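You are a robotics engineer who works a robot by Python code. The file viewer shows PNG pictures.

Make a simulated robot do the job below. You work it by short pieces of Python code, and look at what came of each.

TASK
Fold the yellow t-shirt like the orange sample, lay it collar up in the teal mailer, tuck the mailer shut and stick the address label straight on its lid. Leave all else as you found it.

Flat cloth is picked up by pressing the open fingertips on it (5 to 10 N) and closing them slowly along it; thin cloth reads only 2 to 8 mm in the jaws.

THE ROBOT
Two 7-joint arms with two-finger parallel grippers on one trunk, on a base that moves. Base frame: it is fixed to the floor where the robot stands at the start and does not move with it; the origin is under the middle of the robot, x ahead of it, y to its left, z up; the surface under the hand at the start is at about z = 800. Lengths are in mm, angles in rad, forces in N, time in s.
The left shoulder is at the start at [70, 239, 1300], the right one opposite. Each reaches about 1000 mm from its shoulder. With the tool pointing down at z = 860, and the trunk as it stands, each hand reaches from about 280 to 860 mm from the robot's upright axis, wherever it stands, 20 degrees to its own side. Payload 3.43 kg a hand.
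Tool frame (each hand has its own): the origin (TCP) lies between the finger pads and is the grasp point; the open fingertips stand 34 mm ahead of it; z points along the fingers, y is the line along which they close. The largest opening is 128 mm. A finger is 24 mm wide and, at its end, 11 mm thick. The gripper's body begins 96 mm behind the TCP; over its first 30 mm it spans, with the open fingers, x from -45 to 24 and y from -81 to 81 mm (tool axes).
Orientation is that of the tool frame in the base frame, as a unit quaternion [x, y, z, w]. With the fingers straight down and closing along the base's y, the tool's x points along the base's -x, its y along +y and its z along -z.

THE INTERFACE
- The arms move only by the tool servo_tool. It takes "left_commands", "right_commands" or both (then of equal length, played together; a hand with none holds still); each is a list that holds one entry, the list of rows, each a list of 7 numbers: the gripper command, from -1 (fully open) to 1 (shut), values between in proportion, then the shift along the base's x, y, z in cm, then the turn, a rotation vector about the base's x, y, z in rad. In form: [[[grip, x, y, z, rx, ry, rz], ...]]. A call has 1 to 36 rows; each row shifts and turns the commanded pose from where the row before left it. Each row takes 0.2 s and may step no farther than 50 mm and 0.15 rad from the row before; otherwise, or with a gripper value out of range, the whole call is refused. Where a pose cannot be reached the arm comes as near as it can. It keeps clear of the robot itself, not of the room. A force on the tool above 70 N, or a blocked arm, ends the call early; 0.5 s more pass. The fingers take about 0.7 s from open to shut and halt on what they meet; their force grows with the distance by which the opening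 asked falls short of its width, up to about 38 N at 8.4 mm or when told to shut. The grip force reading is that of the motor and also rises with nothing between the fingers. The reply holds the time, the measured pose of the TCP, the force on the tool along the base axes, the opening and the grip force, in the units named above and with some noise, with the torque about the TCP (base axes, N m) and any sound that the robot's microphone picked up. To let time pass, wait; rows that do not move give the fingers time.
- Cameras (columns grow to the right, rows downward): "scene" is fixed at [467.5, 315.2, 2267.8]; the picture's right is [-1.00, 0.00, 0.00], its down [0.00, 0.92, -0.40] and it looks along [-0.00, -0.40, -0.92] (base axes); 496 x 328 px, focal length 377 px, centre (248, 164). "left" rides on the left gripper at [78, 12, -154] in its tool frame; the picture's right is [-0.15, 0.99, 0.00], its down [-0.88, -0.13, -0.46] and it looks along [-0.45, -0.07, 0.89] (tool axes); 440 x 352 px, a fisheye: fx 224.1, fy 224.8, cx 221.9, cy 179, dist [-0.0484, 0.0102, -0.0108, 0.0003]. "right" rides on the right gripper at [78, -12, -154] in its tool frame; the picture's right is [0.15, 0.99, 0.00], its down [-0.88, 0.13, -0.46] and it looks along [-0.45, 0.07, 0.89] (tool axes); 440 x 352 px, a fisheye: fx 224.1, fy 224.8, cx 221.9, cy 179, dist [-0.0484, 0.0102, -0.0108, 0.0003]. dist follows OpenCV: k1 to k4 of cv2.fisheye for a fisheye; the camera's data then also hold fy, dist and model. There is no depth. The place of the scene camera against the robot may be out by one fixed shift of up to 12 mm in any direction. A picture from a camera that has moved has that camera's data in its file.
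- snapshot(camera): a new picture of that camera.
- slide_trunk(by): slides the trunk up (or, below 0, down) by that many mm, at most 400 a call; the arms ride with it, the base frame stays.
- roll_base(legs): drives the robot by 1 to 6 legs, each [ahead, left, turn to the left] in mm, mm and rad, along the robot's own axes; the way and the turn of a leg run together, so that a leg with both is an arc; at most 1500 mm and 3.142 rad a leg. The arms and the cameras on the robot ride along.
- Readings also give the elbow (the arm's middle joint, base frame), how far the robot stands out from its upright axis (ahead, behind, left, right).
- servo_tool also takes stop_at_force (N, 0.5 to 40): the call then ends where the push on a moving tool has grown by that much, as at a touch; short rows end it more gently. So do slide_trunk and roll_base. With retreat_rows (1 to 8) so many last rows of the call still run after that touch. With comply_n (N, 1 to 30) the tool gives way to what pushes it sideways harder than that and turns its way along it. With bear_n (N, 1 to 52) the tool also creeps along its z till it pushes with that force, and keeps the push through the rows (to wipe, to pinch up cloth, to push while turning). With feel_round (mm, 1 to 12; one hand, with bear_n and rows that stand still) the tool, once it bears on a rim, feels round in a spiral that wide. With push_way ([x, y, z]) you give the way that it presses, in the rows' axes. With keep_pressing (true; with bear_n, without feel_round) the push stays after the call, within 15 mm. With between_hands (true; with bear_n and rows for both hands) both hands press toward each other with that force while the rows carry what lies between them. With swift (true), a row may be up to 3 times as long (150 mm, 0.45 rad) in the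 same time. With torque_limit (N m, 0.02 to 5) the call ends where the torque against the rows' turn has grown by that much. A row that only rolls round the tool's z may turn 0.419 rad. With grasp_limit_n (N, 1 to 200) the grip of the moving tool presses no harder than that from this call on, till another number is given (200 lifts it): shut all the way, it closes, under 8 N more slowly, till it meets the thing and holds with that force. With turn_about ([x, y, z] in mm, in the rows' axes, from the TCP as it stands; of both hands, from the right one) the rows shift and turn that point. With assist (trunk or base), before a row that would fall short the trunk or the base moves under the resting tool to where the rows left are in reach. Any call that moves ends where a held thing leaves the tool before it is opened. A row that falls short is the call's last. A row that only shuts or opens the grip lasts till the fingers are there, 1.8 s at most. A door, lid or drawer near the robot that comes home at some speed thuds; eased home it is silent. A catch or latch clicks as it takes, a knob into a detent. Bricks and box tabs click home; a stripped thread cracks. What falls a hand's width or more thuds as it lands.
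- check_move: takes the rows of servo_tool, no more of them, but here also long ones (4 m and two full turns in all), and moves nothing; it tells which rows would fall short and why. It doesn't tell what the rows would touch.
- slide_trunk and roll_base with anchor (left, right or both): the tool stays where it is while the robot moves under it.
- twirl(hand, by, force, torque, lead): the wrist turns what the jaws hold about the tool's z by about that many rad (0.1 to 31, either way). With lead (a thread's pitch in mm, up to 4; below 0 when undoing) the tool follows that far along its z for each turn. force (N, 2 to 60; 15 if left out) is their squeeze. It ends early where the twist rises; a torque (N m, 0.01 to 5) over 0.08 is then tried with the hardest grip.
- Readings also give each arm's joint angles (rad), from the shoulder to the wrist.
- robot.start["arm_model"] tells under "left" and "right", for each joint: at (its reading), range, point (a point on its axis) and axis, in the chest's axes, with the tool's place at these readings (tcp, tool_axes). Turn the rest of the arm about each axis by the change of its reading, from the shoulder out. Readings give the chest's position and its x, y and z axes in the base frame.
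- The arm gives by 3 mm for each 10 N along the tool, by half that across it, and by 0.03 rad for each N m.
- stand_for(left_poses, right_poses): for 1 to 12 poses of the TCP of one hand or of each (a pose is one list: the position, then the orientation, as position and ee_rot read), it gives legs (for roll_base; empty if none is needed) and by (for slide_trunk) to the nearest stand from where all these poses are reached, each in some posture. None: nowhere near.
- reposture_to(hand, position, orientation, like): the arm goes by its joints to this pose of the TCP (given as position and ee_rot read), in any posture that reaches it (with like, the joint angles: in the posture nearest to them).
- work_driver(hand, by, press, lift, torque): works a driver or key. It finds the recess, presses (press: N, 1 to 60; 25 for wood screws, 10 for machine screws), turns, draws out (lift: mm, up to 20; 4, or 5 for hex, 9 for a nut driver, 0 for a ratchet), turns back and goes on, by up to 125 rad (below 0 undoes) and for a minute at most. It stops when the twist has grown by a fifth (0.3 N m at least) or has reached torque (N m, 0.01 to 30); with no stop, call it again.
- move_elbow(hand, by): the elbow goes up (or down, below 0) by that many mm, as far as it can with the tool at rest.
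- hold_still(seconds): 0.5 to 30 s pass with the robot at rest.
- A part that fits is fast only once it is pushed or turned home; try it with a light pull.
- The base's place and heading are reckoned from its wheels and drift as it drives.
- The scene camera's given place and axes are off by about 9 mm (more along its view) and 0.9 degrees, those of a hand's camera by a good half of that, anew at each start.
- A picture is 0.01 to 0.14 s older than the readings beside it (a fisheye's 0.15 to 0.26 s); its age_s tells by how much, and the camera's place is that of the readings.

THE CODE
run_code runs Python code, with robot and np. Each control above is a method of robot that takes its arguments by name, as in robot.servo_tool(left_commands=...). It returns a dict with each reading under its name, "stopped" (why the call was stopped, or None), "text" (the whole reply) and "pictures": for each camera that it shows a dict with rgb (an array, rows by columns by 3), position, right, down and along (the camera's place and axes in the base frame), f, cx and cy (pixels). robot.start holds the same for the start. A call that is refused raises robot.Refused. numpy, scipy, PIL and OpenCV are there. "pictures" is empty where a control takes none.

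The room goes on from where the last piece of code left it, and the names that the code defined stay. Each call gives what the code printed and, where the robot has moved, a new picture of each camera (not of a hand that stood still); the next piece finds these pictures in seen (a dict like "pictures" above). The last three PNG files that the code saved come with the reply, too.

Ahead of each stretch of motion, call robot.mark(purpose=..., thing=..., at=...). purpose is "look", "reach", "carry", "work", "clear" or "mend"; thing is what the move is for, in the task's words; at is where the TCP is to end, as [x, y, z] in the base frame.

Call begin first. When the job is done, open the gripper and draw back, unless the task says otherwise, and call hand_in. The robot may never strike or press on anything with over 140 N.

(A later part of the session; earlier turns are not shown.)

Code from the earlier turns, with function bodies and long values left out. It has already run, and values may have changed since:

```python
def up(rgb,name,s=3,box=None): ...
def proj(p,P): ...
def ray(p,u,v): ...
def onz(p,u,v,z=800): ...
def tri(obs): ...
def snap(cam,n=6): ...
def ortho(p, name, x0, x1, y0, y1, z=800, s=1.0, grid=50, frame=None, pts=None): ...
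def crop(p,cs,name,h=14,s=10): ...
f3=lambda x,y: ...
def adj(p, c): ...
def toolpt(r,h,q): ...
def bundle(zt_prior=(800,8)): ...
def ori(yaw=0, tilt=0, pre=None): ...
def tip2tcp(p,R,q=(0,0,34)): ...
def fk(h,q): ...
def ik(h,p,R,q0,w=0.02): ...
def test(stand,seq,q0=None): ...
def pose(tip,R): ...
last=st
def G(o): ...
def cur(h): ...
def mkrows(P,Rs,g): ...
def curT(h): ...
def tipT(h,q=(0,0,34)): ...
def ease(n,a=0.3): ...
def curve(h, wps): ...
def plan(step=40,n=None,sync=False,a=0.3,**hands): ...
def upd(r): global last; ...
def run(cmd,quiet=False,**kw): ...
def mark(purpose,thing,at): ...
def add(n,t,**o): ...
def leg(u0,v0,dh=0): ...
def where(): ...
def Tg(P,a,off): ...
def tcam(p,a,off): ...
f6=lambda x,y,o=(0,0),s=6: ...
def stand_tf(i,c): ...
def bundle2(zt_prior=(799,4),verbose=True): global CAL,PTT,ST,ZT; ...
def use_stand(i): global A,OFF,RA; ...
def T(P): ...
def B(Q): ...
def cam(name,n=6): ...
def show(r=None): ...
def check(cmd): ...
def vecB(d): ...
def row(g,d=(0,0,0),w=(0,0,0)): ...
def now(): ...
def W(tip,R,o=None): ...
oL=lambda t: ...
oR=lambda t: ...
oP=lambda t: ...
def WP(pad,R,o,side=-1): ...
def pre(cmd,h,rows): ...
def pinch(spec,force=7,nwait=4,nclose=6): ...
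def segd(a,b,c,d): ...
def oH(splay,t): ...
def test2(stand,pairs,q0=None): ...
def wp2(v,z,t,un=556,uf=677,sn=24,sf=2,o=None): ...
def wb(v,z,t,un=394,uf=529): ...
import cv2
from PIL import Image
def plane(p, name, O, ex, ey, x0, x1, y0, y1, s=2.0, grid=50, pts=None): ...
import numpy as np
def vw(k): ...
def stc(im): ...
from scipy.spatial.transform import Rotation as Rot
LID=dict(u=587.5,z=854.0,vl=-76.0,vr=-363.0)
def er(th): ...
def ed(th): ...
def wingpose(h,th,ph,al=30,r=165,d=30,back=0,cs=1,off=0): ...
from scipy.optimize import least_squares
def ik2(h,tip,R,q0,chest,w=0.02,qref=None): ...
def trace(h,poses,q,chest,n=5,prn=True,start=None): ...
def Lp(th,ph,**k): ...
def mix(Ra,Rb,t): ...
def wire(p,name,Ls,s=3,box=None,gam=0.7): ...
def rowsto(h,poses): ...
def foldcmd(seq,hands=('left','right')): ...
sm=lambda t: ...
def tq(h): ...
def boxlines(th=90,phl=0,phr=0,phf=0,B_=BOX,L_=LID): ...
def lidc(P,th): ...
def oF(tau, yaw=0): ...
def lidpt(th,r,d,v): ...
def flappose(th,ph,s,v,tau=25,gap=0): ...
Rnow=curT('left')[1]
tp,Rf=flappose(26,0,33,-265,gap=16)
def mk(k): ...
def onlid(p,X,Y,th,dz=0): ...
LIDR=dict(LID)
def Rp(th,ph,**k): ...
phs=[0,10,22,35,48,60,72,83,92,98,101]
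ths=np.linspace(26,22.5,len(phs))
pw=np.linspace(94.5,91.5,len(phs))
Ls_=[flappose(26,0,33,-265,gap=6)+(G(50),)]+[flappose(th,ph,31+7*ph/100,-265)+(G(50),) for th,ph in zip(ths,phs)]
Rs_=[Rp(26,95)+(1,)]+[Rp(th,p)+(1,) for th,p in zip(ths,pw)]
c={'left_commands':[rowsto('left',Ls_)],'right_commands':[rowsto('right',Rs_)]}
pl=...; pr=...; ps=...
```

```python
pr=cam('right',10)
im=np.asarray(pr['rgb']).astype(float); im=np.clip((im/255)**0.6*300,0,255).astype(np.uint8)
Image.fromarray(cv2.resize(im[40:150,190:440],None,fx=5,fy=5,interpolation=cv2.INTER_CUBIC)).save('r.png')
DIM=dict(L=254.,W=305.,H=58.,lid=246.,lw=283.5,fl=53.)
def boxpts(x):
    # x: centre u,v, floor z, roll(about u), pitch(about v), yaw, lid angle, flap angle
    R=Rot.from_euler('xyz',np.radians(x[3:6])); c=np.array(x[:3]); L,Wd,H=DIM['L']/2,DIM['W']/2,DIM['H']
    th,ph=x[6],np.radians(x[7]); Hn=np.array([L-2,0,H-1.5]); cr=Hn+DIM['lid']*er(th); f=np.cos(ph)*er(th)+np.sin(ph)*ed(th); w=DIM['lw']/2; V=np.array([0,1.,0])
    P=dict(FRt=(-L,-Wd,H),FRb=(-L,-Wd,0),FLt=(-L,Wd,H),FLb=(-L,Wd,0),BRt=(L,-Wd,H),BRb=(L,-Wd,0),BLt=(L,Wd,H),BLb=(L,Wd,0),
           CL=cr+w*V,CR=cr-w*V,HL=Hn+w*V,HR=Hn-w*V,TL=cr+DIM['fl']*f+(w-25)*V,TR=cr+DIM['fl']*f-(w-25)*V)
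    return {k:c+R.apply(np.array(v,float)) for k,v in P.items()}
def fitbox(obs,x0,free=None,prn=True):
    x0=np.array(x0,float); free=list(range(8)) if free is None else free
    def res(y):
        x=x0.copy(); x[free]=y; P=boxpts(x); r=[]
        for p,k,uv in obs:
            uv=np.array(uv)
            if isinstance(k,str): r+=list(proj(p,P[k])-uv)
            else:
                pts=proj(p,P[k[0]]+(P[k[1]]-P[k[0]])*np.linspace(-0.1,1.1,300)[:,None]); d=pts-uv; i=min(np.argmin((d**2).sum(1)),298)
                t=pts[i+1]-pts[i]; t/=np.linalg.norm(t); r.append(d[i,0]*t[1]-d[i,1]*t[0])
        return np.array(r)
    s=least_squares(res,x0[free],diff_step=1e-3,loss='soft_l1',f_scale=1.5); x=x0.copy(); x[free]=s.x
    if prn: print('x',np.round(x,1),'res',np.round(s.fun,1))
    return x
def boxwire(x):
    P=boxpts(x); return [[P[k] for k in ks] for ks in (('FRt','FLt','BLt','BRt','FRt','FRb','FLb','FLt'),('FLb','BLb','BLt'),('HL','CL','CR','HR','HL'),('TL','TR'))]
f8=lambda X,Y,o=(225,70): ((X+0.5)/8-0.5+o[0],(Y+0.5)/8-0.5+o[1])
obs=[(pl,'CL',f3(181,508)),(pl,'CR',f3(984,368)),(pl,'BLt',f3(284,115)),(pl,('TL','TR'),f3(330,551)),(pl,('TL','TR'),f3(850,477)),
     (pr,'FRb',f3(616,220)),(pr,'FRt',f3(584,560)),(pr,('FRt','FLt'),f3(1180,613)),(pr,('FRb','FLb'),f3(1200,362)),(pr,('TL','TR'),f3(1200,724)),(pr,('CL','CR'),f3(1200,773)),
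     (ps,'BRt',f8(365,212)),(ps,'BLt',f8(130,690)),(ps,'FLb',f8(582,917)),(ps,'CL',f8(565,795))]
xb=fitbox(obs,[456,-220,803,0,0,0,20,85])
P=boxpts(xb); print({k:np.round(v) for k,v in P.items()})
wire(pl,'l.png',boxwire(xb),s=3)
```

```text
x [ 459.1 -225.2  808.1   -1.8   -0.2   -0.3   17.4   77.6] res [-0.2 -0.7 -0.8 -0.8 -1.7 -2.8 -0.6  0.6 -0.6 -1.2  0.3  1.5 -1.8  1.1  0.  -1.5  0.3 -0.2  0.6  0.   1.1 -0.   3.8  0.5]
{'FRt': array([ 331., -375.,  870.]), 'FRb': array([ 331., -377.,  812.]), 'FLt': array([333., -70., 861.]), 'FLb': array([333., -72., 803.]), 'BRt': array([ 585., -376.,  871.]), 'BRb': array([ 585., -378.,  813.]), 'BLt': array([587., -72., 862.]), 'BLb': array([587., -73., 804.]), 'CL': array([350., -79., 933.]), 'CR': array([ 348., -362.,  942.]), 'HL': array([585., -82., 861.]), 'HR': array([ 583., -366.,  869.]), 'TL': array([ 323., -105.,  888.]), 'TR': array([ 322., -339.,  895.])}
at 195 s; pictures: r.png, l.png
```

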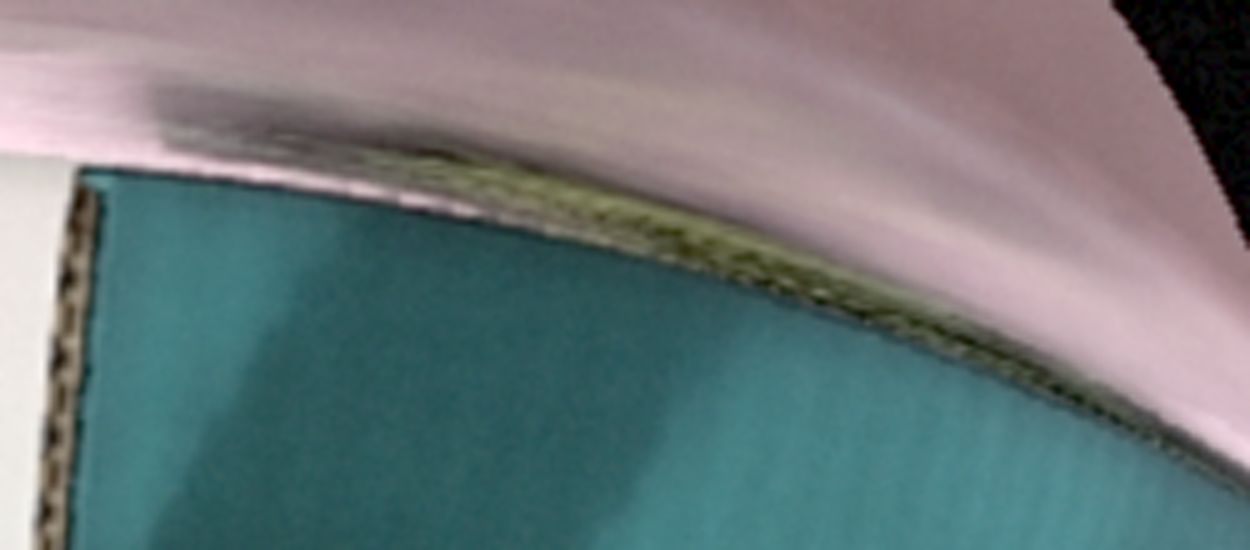

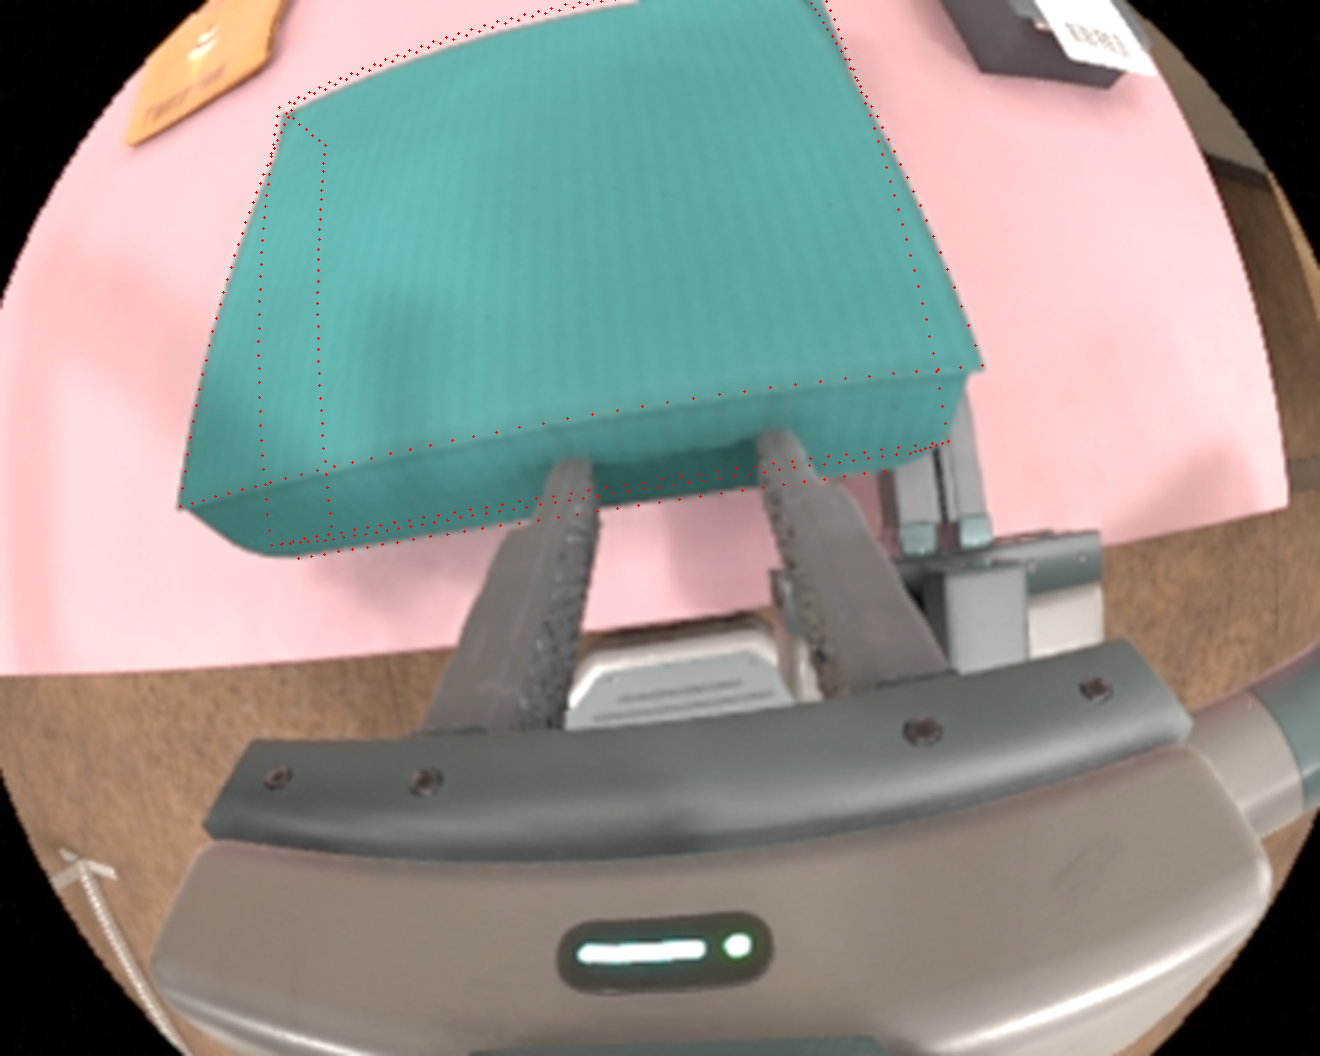

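```python
Rf=oF(25); R_=curT('left')[1]
L_=[(np.array([326,-265.5,931.]),R_,G(50)),(np.array([321,-264,937.]),Rf,G(50)),(np.array([314,-261,939.]),Rf,G(44)),(np.array([309,-257,938.]),Rf,G(40))]
c={'left_commands':[rowsto('left',L_)]}
if check(c):
    mark('mend','teal mailer front flap',tip2tcp(*L_[-1][:2]))
    run(c); print(tq('left'),tq('right'))
    pr=cam('right',6); pl=cam('left',6); ps=cam('scene',6)
    wire(pl,'l.png',[],s=3); wire(pr,'r.png',[],s=3,gam=0.5); wire(ps,'s.png',[],s=8,box=(225,70,355,190))
```

```text
4 rows: every row is in reach
t 196.0 stopped: None
  left tcp [ 298.9 -257.2  963.5] tip [ 313.1 -257.1  932.6] z [ 0.42  0.01 -0.91] y [ 0.01 -1.   -0.  ] open 40.3 gf 1.1 F [-0.1 -1.8  1.5] q [ 1.64 -0.04 -2.05  2.26 -2.14  1.48  2.4 ]
  right tcp [ 385.5 -359.8  885.9] tip [ 419.5 -360.3  884.7] z [ 1.   -0.01 -0.03] y [0.02 1.   0.02] open 2.3 gf 38.2 F [ 2.6  4.8 -0.7] q [ 0.69  0.61 -1.91  2.04 -1.   -1.74  1.87]
[-0.03 -0.13 -0.02] [-0.22 -0.12 -0.71]
at 196 s; pictures: scene, right, left, l.png, r.png, s.png
```

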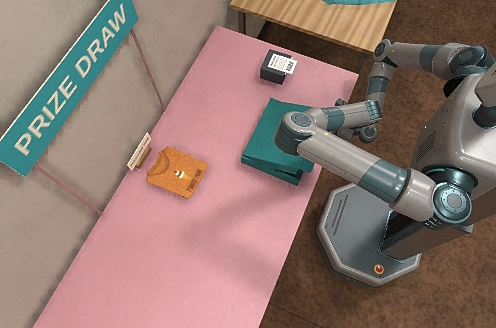

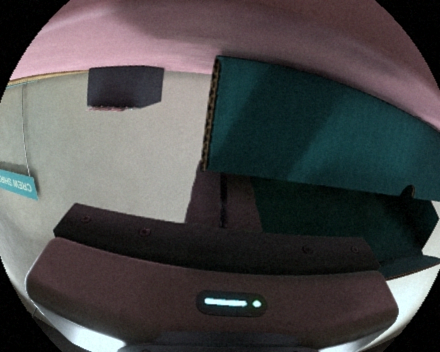

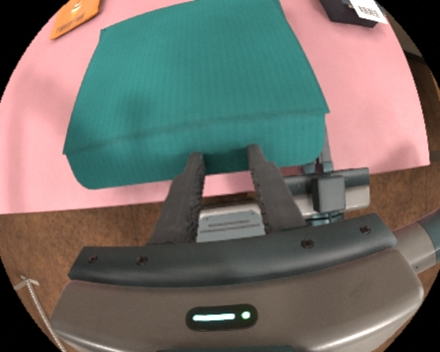

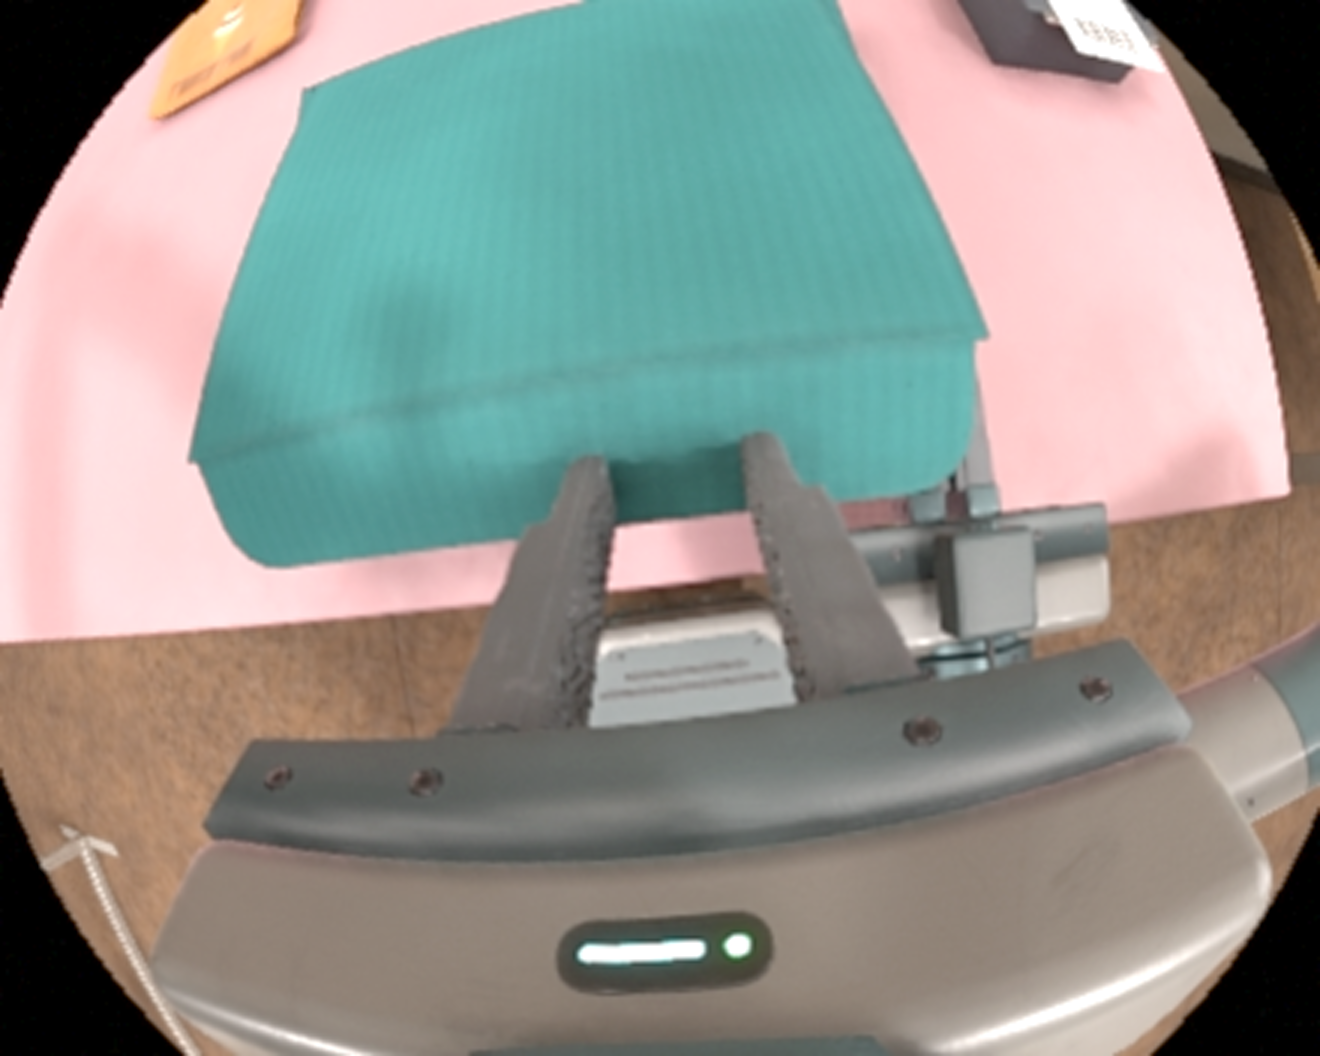

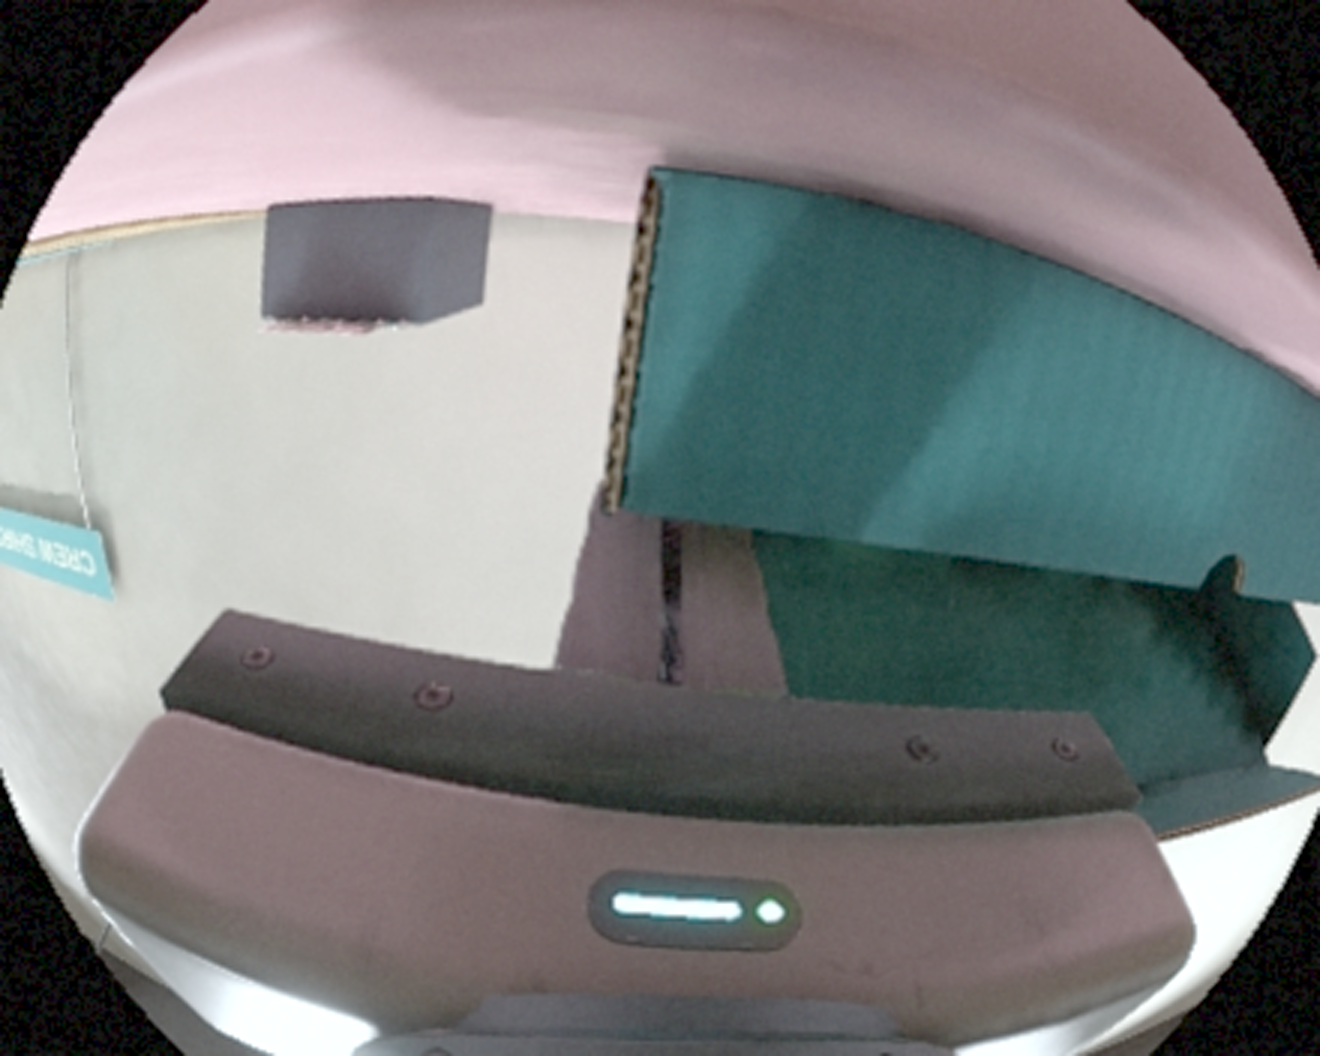

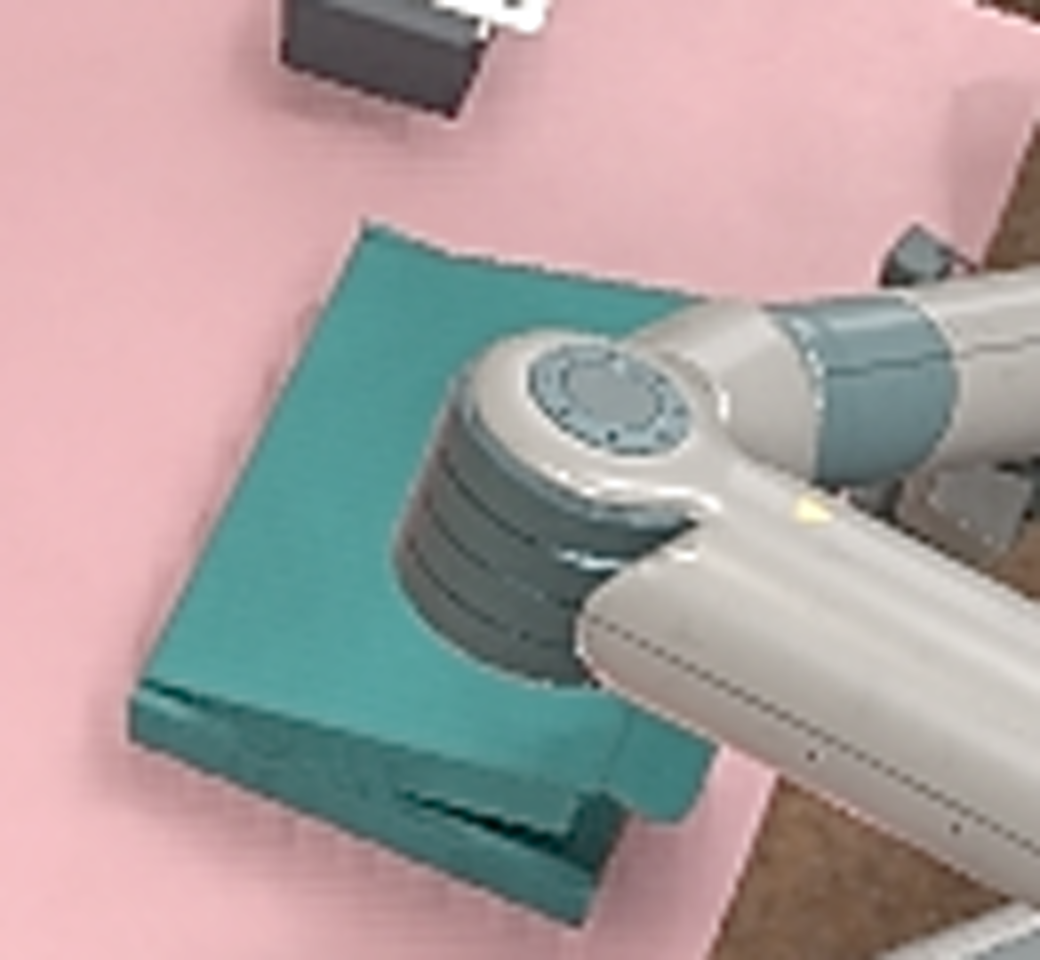

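```python
obs=[(pl,'CL',f3(190,460)),(pl,'CR',f3(989,337)),(pl,'BLt',f3(304,92)),(pl,('TL','TR'),f3(330,563)),(pl,('TL','TR'),f3(870,498)),
     (pr,'FRb',f3(650,167)),(pr,'FRt',f3(602,512)),(pr,('FRt','FLt'),f3(1180,588)),(pr,('FRb','FLb'),f3(1200,331)),(pr,('TL','TR'),f3(1220,821)),(pr,('CL','CR'),f3(1200,778)),
     (ps,'BRt',f8(367,222)),(ps,'BLt',f8(130,697)),(ps,'FLb',f8(582,926)),(ps,'CL',f8(580,792))]
xb=fitbox(obs,[456,-220,803,0,0,0,20,55])
P=boxpts(xb); print({k:np.round(v) for k,v in P.items()})
for q in ((12,23.5,34),(-12,23.5,34)):
    print(q,np.round(tipT('left',q),1))
```

```text
x [ 457.6 -220.2  809.2   -0.3   -1.9   -0.2   19.3   47.4] res [ 1.3 -0.  -0.5 -1.1 -1.9 -4.1  0.5  1.1 -0.4 -1.5  0.6  1.5 -1.6  1.3  0.7 -0.9  0.4 -0.6  1.  -0.6  1.1 -0.   2.9  0.7]
{'FRt': array([ 328., -372.,  864.]), 'FRb': array([ 330., -372.,  806.]), 'FLt': array([329., -67., 862.]), 'FLb': array([331., -67., 804.]), 'BRt': array([ 582., -373.,  872.]), 'BRb': array([ 584., -373.,  814.]), 'BLt': array([583., -68., 871.]), 'BLb': array([585., -68., 813.]), 'CL': array([346., -77., 942.]), 'CR': array([ 345., -361.,  944.]), 'HL': array([581., -78., 869.]), 'HR': array([ 580., -362.,  871.]), 'TL': array([ 300., -102.,  916.]), 'TR': array([ 300., -336.,  917.])}
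(12, 23.5, 34) [ 324.2 -280.5  937.6]
(-12, 23.5, 34) [ 302.4 -280.6  927.6]
at 196 s; pictures: none, as the robot has not moved
```

```python
CMD={h:curT(h) for h in ('left','right')}
def rowsto(h,poses):
    p,R=CMD[h]; out=[]
    for tip,R2,g in poses:
        p2=tip2tcp(tip,R2)
        out.append(row(g,p2-p,(R2*R.inv()).as_rotvec())); p,R=p2,R2
    return out
def go(mk=None,kw={},**hands):
    n=max(len(v) for v in hands.values())
    hands={h:v+[v[-1]]*(n-len(v)) for h,v in hands.items()}
    c={h+'_commands':[rowsto(h,v)] for h,v in hands.items()}
    if not check(c): return False
    if mk: mark(*mk)
    run(c,**kw)
    for h,v in hands.items():
        CMD[h]=(tip2tcp(*v[-1][:2]),v[-1][1]) if last['stopped'] is None else curT(h)
    return True
def cornerpose(cr,th,ph,d,v,tau=25,gap=0):
    p=np.radians(ph); f=np.cos(p)*er(th)+np.sin(p)*ed(th); n=np.sin(p)*er(th)-np.cos(p)*ed(th)
    R=oF(tau); x=R.as_matrix()[:,0]
    return np.array([cr[0],v,cr[1]])+d*f+(1.2+gap)*n-12*x,R
cr=(348,947.5)
tr0=tipT('right'); Rr0=curT('right')[1]
rv=lambda a,ax=(0,1,0): Rot.from_rotvec(np.radians(a)*np.array(ax,float))
print(rv(3).apply([1,0,0]))
R_=[(tr0,rv(a)*Rr0,1) for a in (1,2,3)]
L_=[(np.array([311,-254,941.]),Rf,G(40)),(np.array([306,-244,945.]),Rf,G(40)),(np.array([301,-236,943.]),Rf,G(40))]
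L_+=[cornerpose(cr,21,ph,37,-235)+(G(40),) for ph in (42,52,63,74,84,92,98,101)]
print(np.round([x[0] for x in L_]))
if go(('work','teal mailer front flap',tip2tcp(*L_[-1][:2])),left=L_,right=R_):
    print(tq('left'),tq('right'))
    pr=cam('right',6); pl=cam('left',6); ps=cam('scene',6)
    wire(pl,'l.png',[],s=3); wire(pr,'r.png',[],s=3,gam=0.5); wire(ps,'s.png',[],s=8,box=(225,70,355,190))
```

```text
[ 0.999  0.    -0.052]
[[ 311. -254.  941.]
 [ 306. -244.  945.]
 [ 301. -236.  943.]
 [ 302. -235.  930.]
 [ 305. -235.  924.]
 [ 309. -235.  919.]
 [ 314. -235.  914.]
 [ 319. -235.  910.]
 [ 324. -235.  908.]
 [ 328. -235.  907.]
 [ 330. -235.  906.]]
11 rows: every row is in reach
t 198.8 stopped: None
  left tcp [ 312.3 -234.2  936.2] tip [ 326.5 -234.   905.3] z [ 0.42  0.   -0.91] y [-0.01 -1.   -0.01] open 40.3 gf 0.0 F [-6.2  0.3  1.5] q [ 1.61  0.01 -2.12  2.24 -2.23  1.43  2.38]
  right tcp [ 388.  -360.7  889. ] tip [ 421.9 -361.6  885.9] z [ 1.   -0.03 -0.09] y [0.03 1.   0.01] open 2.3 gf 38.4 F [ 8.9  3.  -0.4] q [ 0.7   0.62 -1.88  2.08 -0.93 -1.74  1.85]
[-0.08 -0.05 -0.17] [-0.36  0.09 -1.04]
at 199 s; pictures: scene, right, left, l.png, r.png, s.png
```

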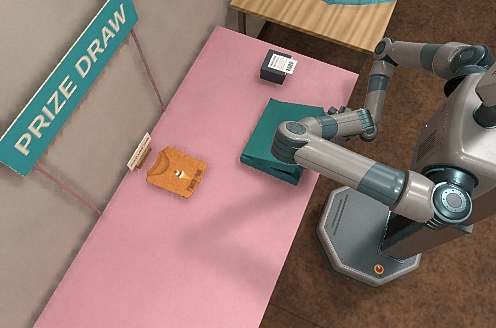

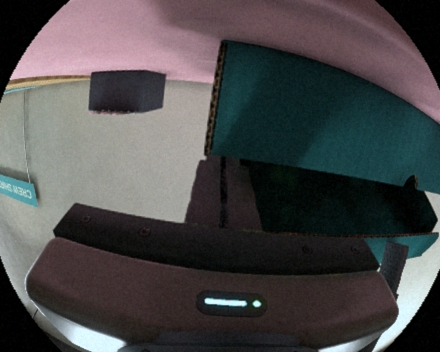

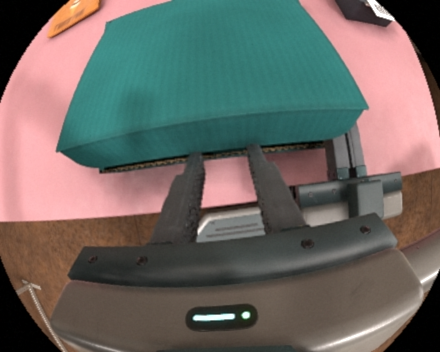

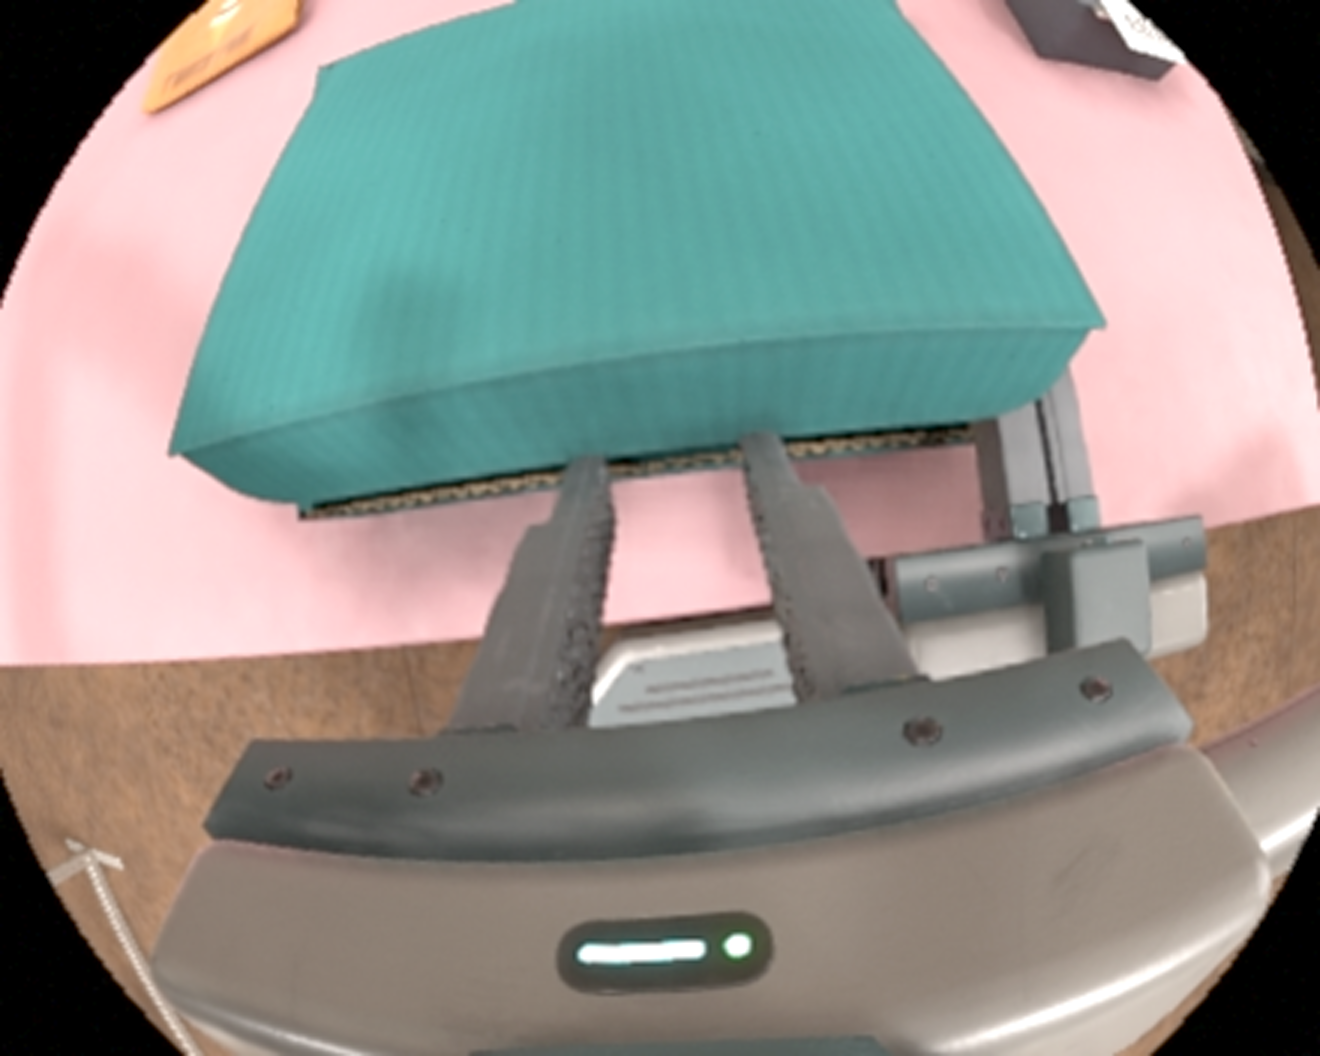

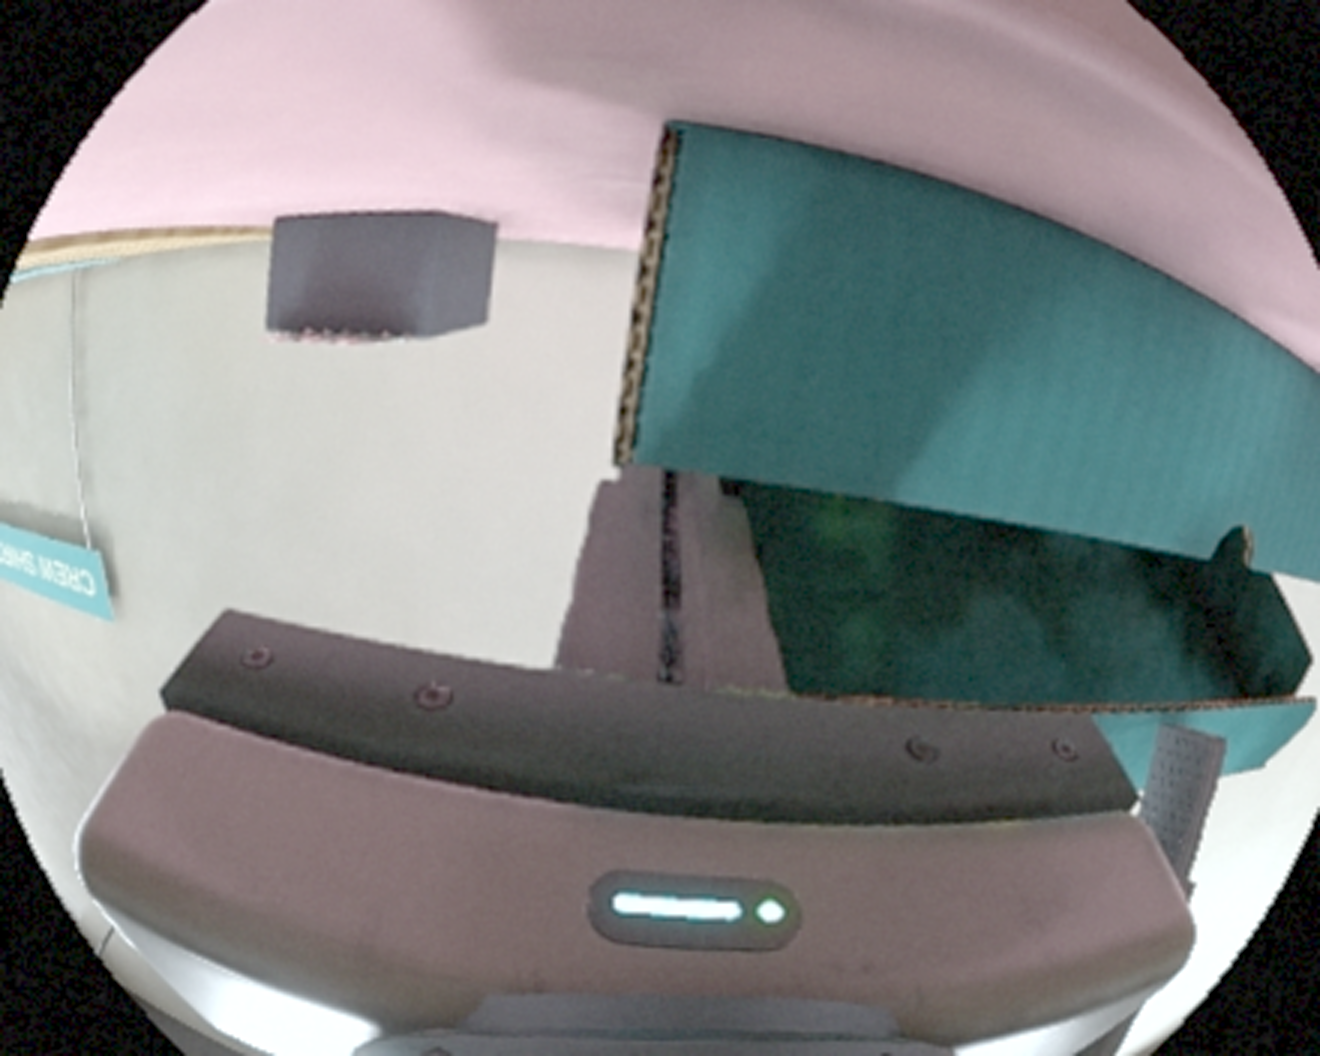

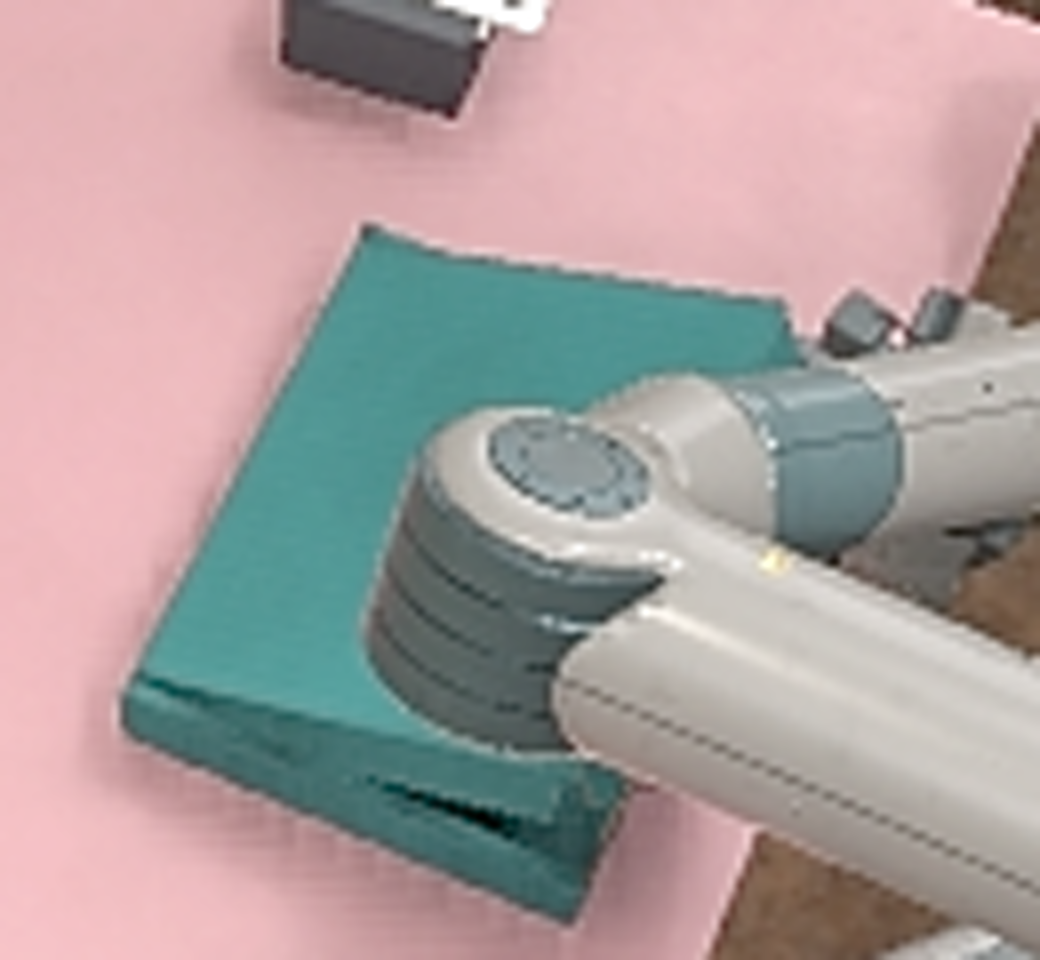

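```python
obs=[(pl,'CL',f3(169,456)),(pl,'CR',f3(1106,325)),(pl,'BLt',f3(318,68)),(pl,('TL','TR'),f3(330,498)),(pl,('TL','TR'),f3(940,424)),(pl,('FLt','FRt'),f3(400,504)),(pl,('FLt','FRt'),f3(900,438)),
     (pr,'FRb',f3(666,121)),(pr,'FRt',f3(613,463)),(pr,('FRt','FLt'),f3(1190,555)),(pr,('FRb','FLb'),f3(1200,294)),(pr,('TL','TR'),f3(1200,706)),(pr,('TL','TR'),f3(900,702)),(pr,('CL','CR'),f3(1240,774)),
     (ps,'BRt',f8(367,226)),(ps,'BLt',f8(121,695)),(ps,'FLb',f8(572,924)),(ps,'CR',f8(783,300))]
xb=fitbox(obs,[456,-220,803,0,0,0,20,85])
P=boxpts(xb); print({k:np.round(v) for k,v in P.items()})
xb2=fitbox(obs,[456,-220,802.5,0,0,0,20,85],free=[0,1,5,6,7])
P=boxpts(xb2); print({k:np.round(v) for k,v in P.items()})
print(np.round(tipT('left',(12,23.5,34)),1))
```

```text
x [ 460.4 -221.3  805.2   -0.1   -0.9   -0.9   21.9   88.1] res [ 0.1 -0.2 -0.5 -1.5 -2.1 -3.1 -1.2  0.9  0.3 -0.4 -0.6 -1.6  0.6  0.9 -1.4  1.2 -0.2  0.  -0.9  0.2 -1.   1.1 -0.9  1.2 -0.   1.3  0.4]
{'FRt': array([ 330., -372.,  861.]), 'FRb': array([ 331., -372.,  803.]), 'FLt': array([335., -67., 861.]), 'FLb': array([336., -67., 803.]), 'BRt': array([ 584., -376.,  865.]), 'BRb': array([ 585., -376.,  807.]), 'BLt': array([589., -71., 865.]), 'BLb': array([590., -71., 807.]), 'CL': array([357., -78., 952.]), 'CR': array([ 353., -361.,  952.]), 'HL': array([587., -82., 863.]), 'HR': array([ 582., -365.,  864.]), 'TL': array([ 336., -102.,  903.]), 'TR': array([ 332., -336.,  903.])}
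x [ 458.6 -221.3  802.5    0.     0.    -1.    22.1   88.3] res [ 0.3 -1.  -0.8 -2.  -0.9 -1.7 -1.3  0.7 -0.5 -1.4 -0.3 -4.3  0.5 -0.4 -0.7  2.9 -0.1 -0.1 -1.4  0.3 -0.3  1.4 -0.5  1.6  0.2  1.2  0.4]
{'FRt': array([ 329., -372.,  860.]), 'FRb': array([ 329., -372.,  802.]), 'FLt': array([334., -67., 860.]), 'FLb': array([334., -67., 802.]), 'BRt': array([ 583., -376.,  860.]), 'BRb': array([ 583., -376.,  802.]), 'BLt': array([588., -71., 860.]), 'BLb': array([588., -71., 802.]), 'CL': array([358., -78., 951.]), 'CR': array([ 353., -361.,  951.]), 'HL': array([586., -82., 859.]), 'HR': array([ 581., -365.,  859.]), 'TL': array([ 336., -102.,  903.]), 'TR': array([ 332., -336.,  903.])}
[ 337.2 -257.6  910.2]
at 199 s; pictures: none, as the robot has not moved
```

```python
cr=(355,951.5)
def oR(pitch,yaw=0): # right hand, fingers pointing away from the robot, camera underneath
    return rv(yaw,(0,0,1))*ori(0,90-pitch)
print(np.round(oR(5).as_matrix(),2),np.round(curT('right')[1].as_matrix(),2))
L_=[cornerpose(cr,22,ph,44.5,-235)+(G(40),) for ph in (82,72,62,60,60,60,60)]
L_+=[cornerpose(cr,22,ph,44.5,v)+(G(o),) for ph,v,o in ((57,-240,70),(55,-249,110),(55,-257,128),(57,-260,128))]
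tr0=np.array([420,-361,885.5]); Rr0=oR(4.5)
R_=[(tr0,Rr0,1)]*2+[(tr0,Rr0,G(14))]*2+[(np.array(p,float),oR(pt),G(o)) for p,pt,o in (((408,-361,885),5,14),((385,-361,884),6,14),((360,-361,883),7.5,14),((345,-363,882),9,14),((343,-368,880),10,0),((343,-371,878),10,0),((343,-371,878),10,0))]
R_=[(p,R,1 if i>=8 else g) for i,(p,R,g) in enumerate(R_)]
print(np.round([x[0] for x in L_]))
if go(('reach','teal mailer corner',tip2tcp(*R_[-1][:2])),left=L_,right=R_):
    print(tq('left'),tq('right'))
    pr=cam('right',6); pl=cam('left',6); ps=cam('scene',6)
    wire(pl,'l.png',boxwire(xb2),s=3); wire(pr,'r.png',boxwire(xb2),s=3,gam=0.5); wire(ps,'s.png',boxwire(xb2),s=8,box=(225,70,355,190))
```

```text
[[-0.09  0.    1.  ]
 [ 0.    1.    0.  ]
 [-1.    0.   -0.09]] [[-0.09  0.03  1.  ]
 [ 0.02  1.   -0.03]
 [-1.    0.01 -0.09]]
[[ 321. -235.  908.]
 [ 315. -235.  913.]
 [ 309. -235.  919.]
 [ 308. -235.  920.]
 [ 308. -235.  920.]
 [ 308. -235.  920.]
 [ 308. -235.  920.]
 [ 307. -240.  922.]
 [ 306. -249.  923.]
 [ 306. -257.  923.]
 [ 307. -260.  922.]]
11 rows: every row is in reach
t 201.5 stopped: None
  left tcp [ 292.1 -258.7  952.4] tip [ 306.5 -258.3  921.6] z [ 0.42  0.01 -0.91] y [ 0.   -1.   -0.01] open 128.1 gf 0.3 F [-1.   0.4 -0.2] q [ 1.62 -0.06 -2.06  2.25 -2.16  1.48  2.42]
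  right tcp [ 309.  -371.3  884.7] tip [ 342.5 -371.1  878.9] z [ 0.99  0.01 -0.17] y [-0.    1.    0.01] open 0.0 gf 1.5 F [2.7 3.5 0.4] q [ 0.49  0.7  -1.81  2.23 -1.05 -1.71  1.72]
[ 0.06 -0.16  0.01] [-0.12  0.1  -0.6 ]
at 201 s; pictures: scene, right, left, l.png, r.png, s.png
```

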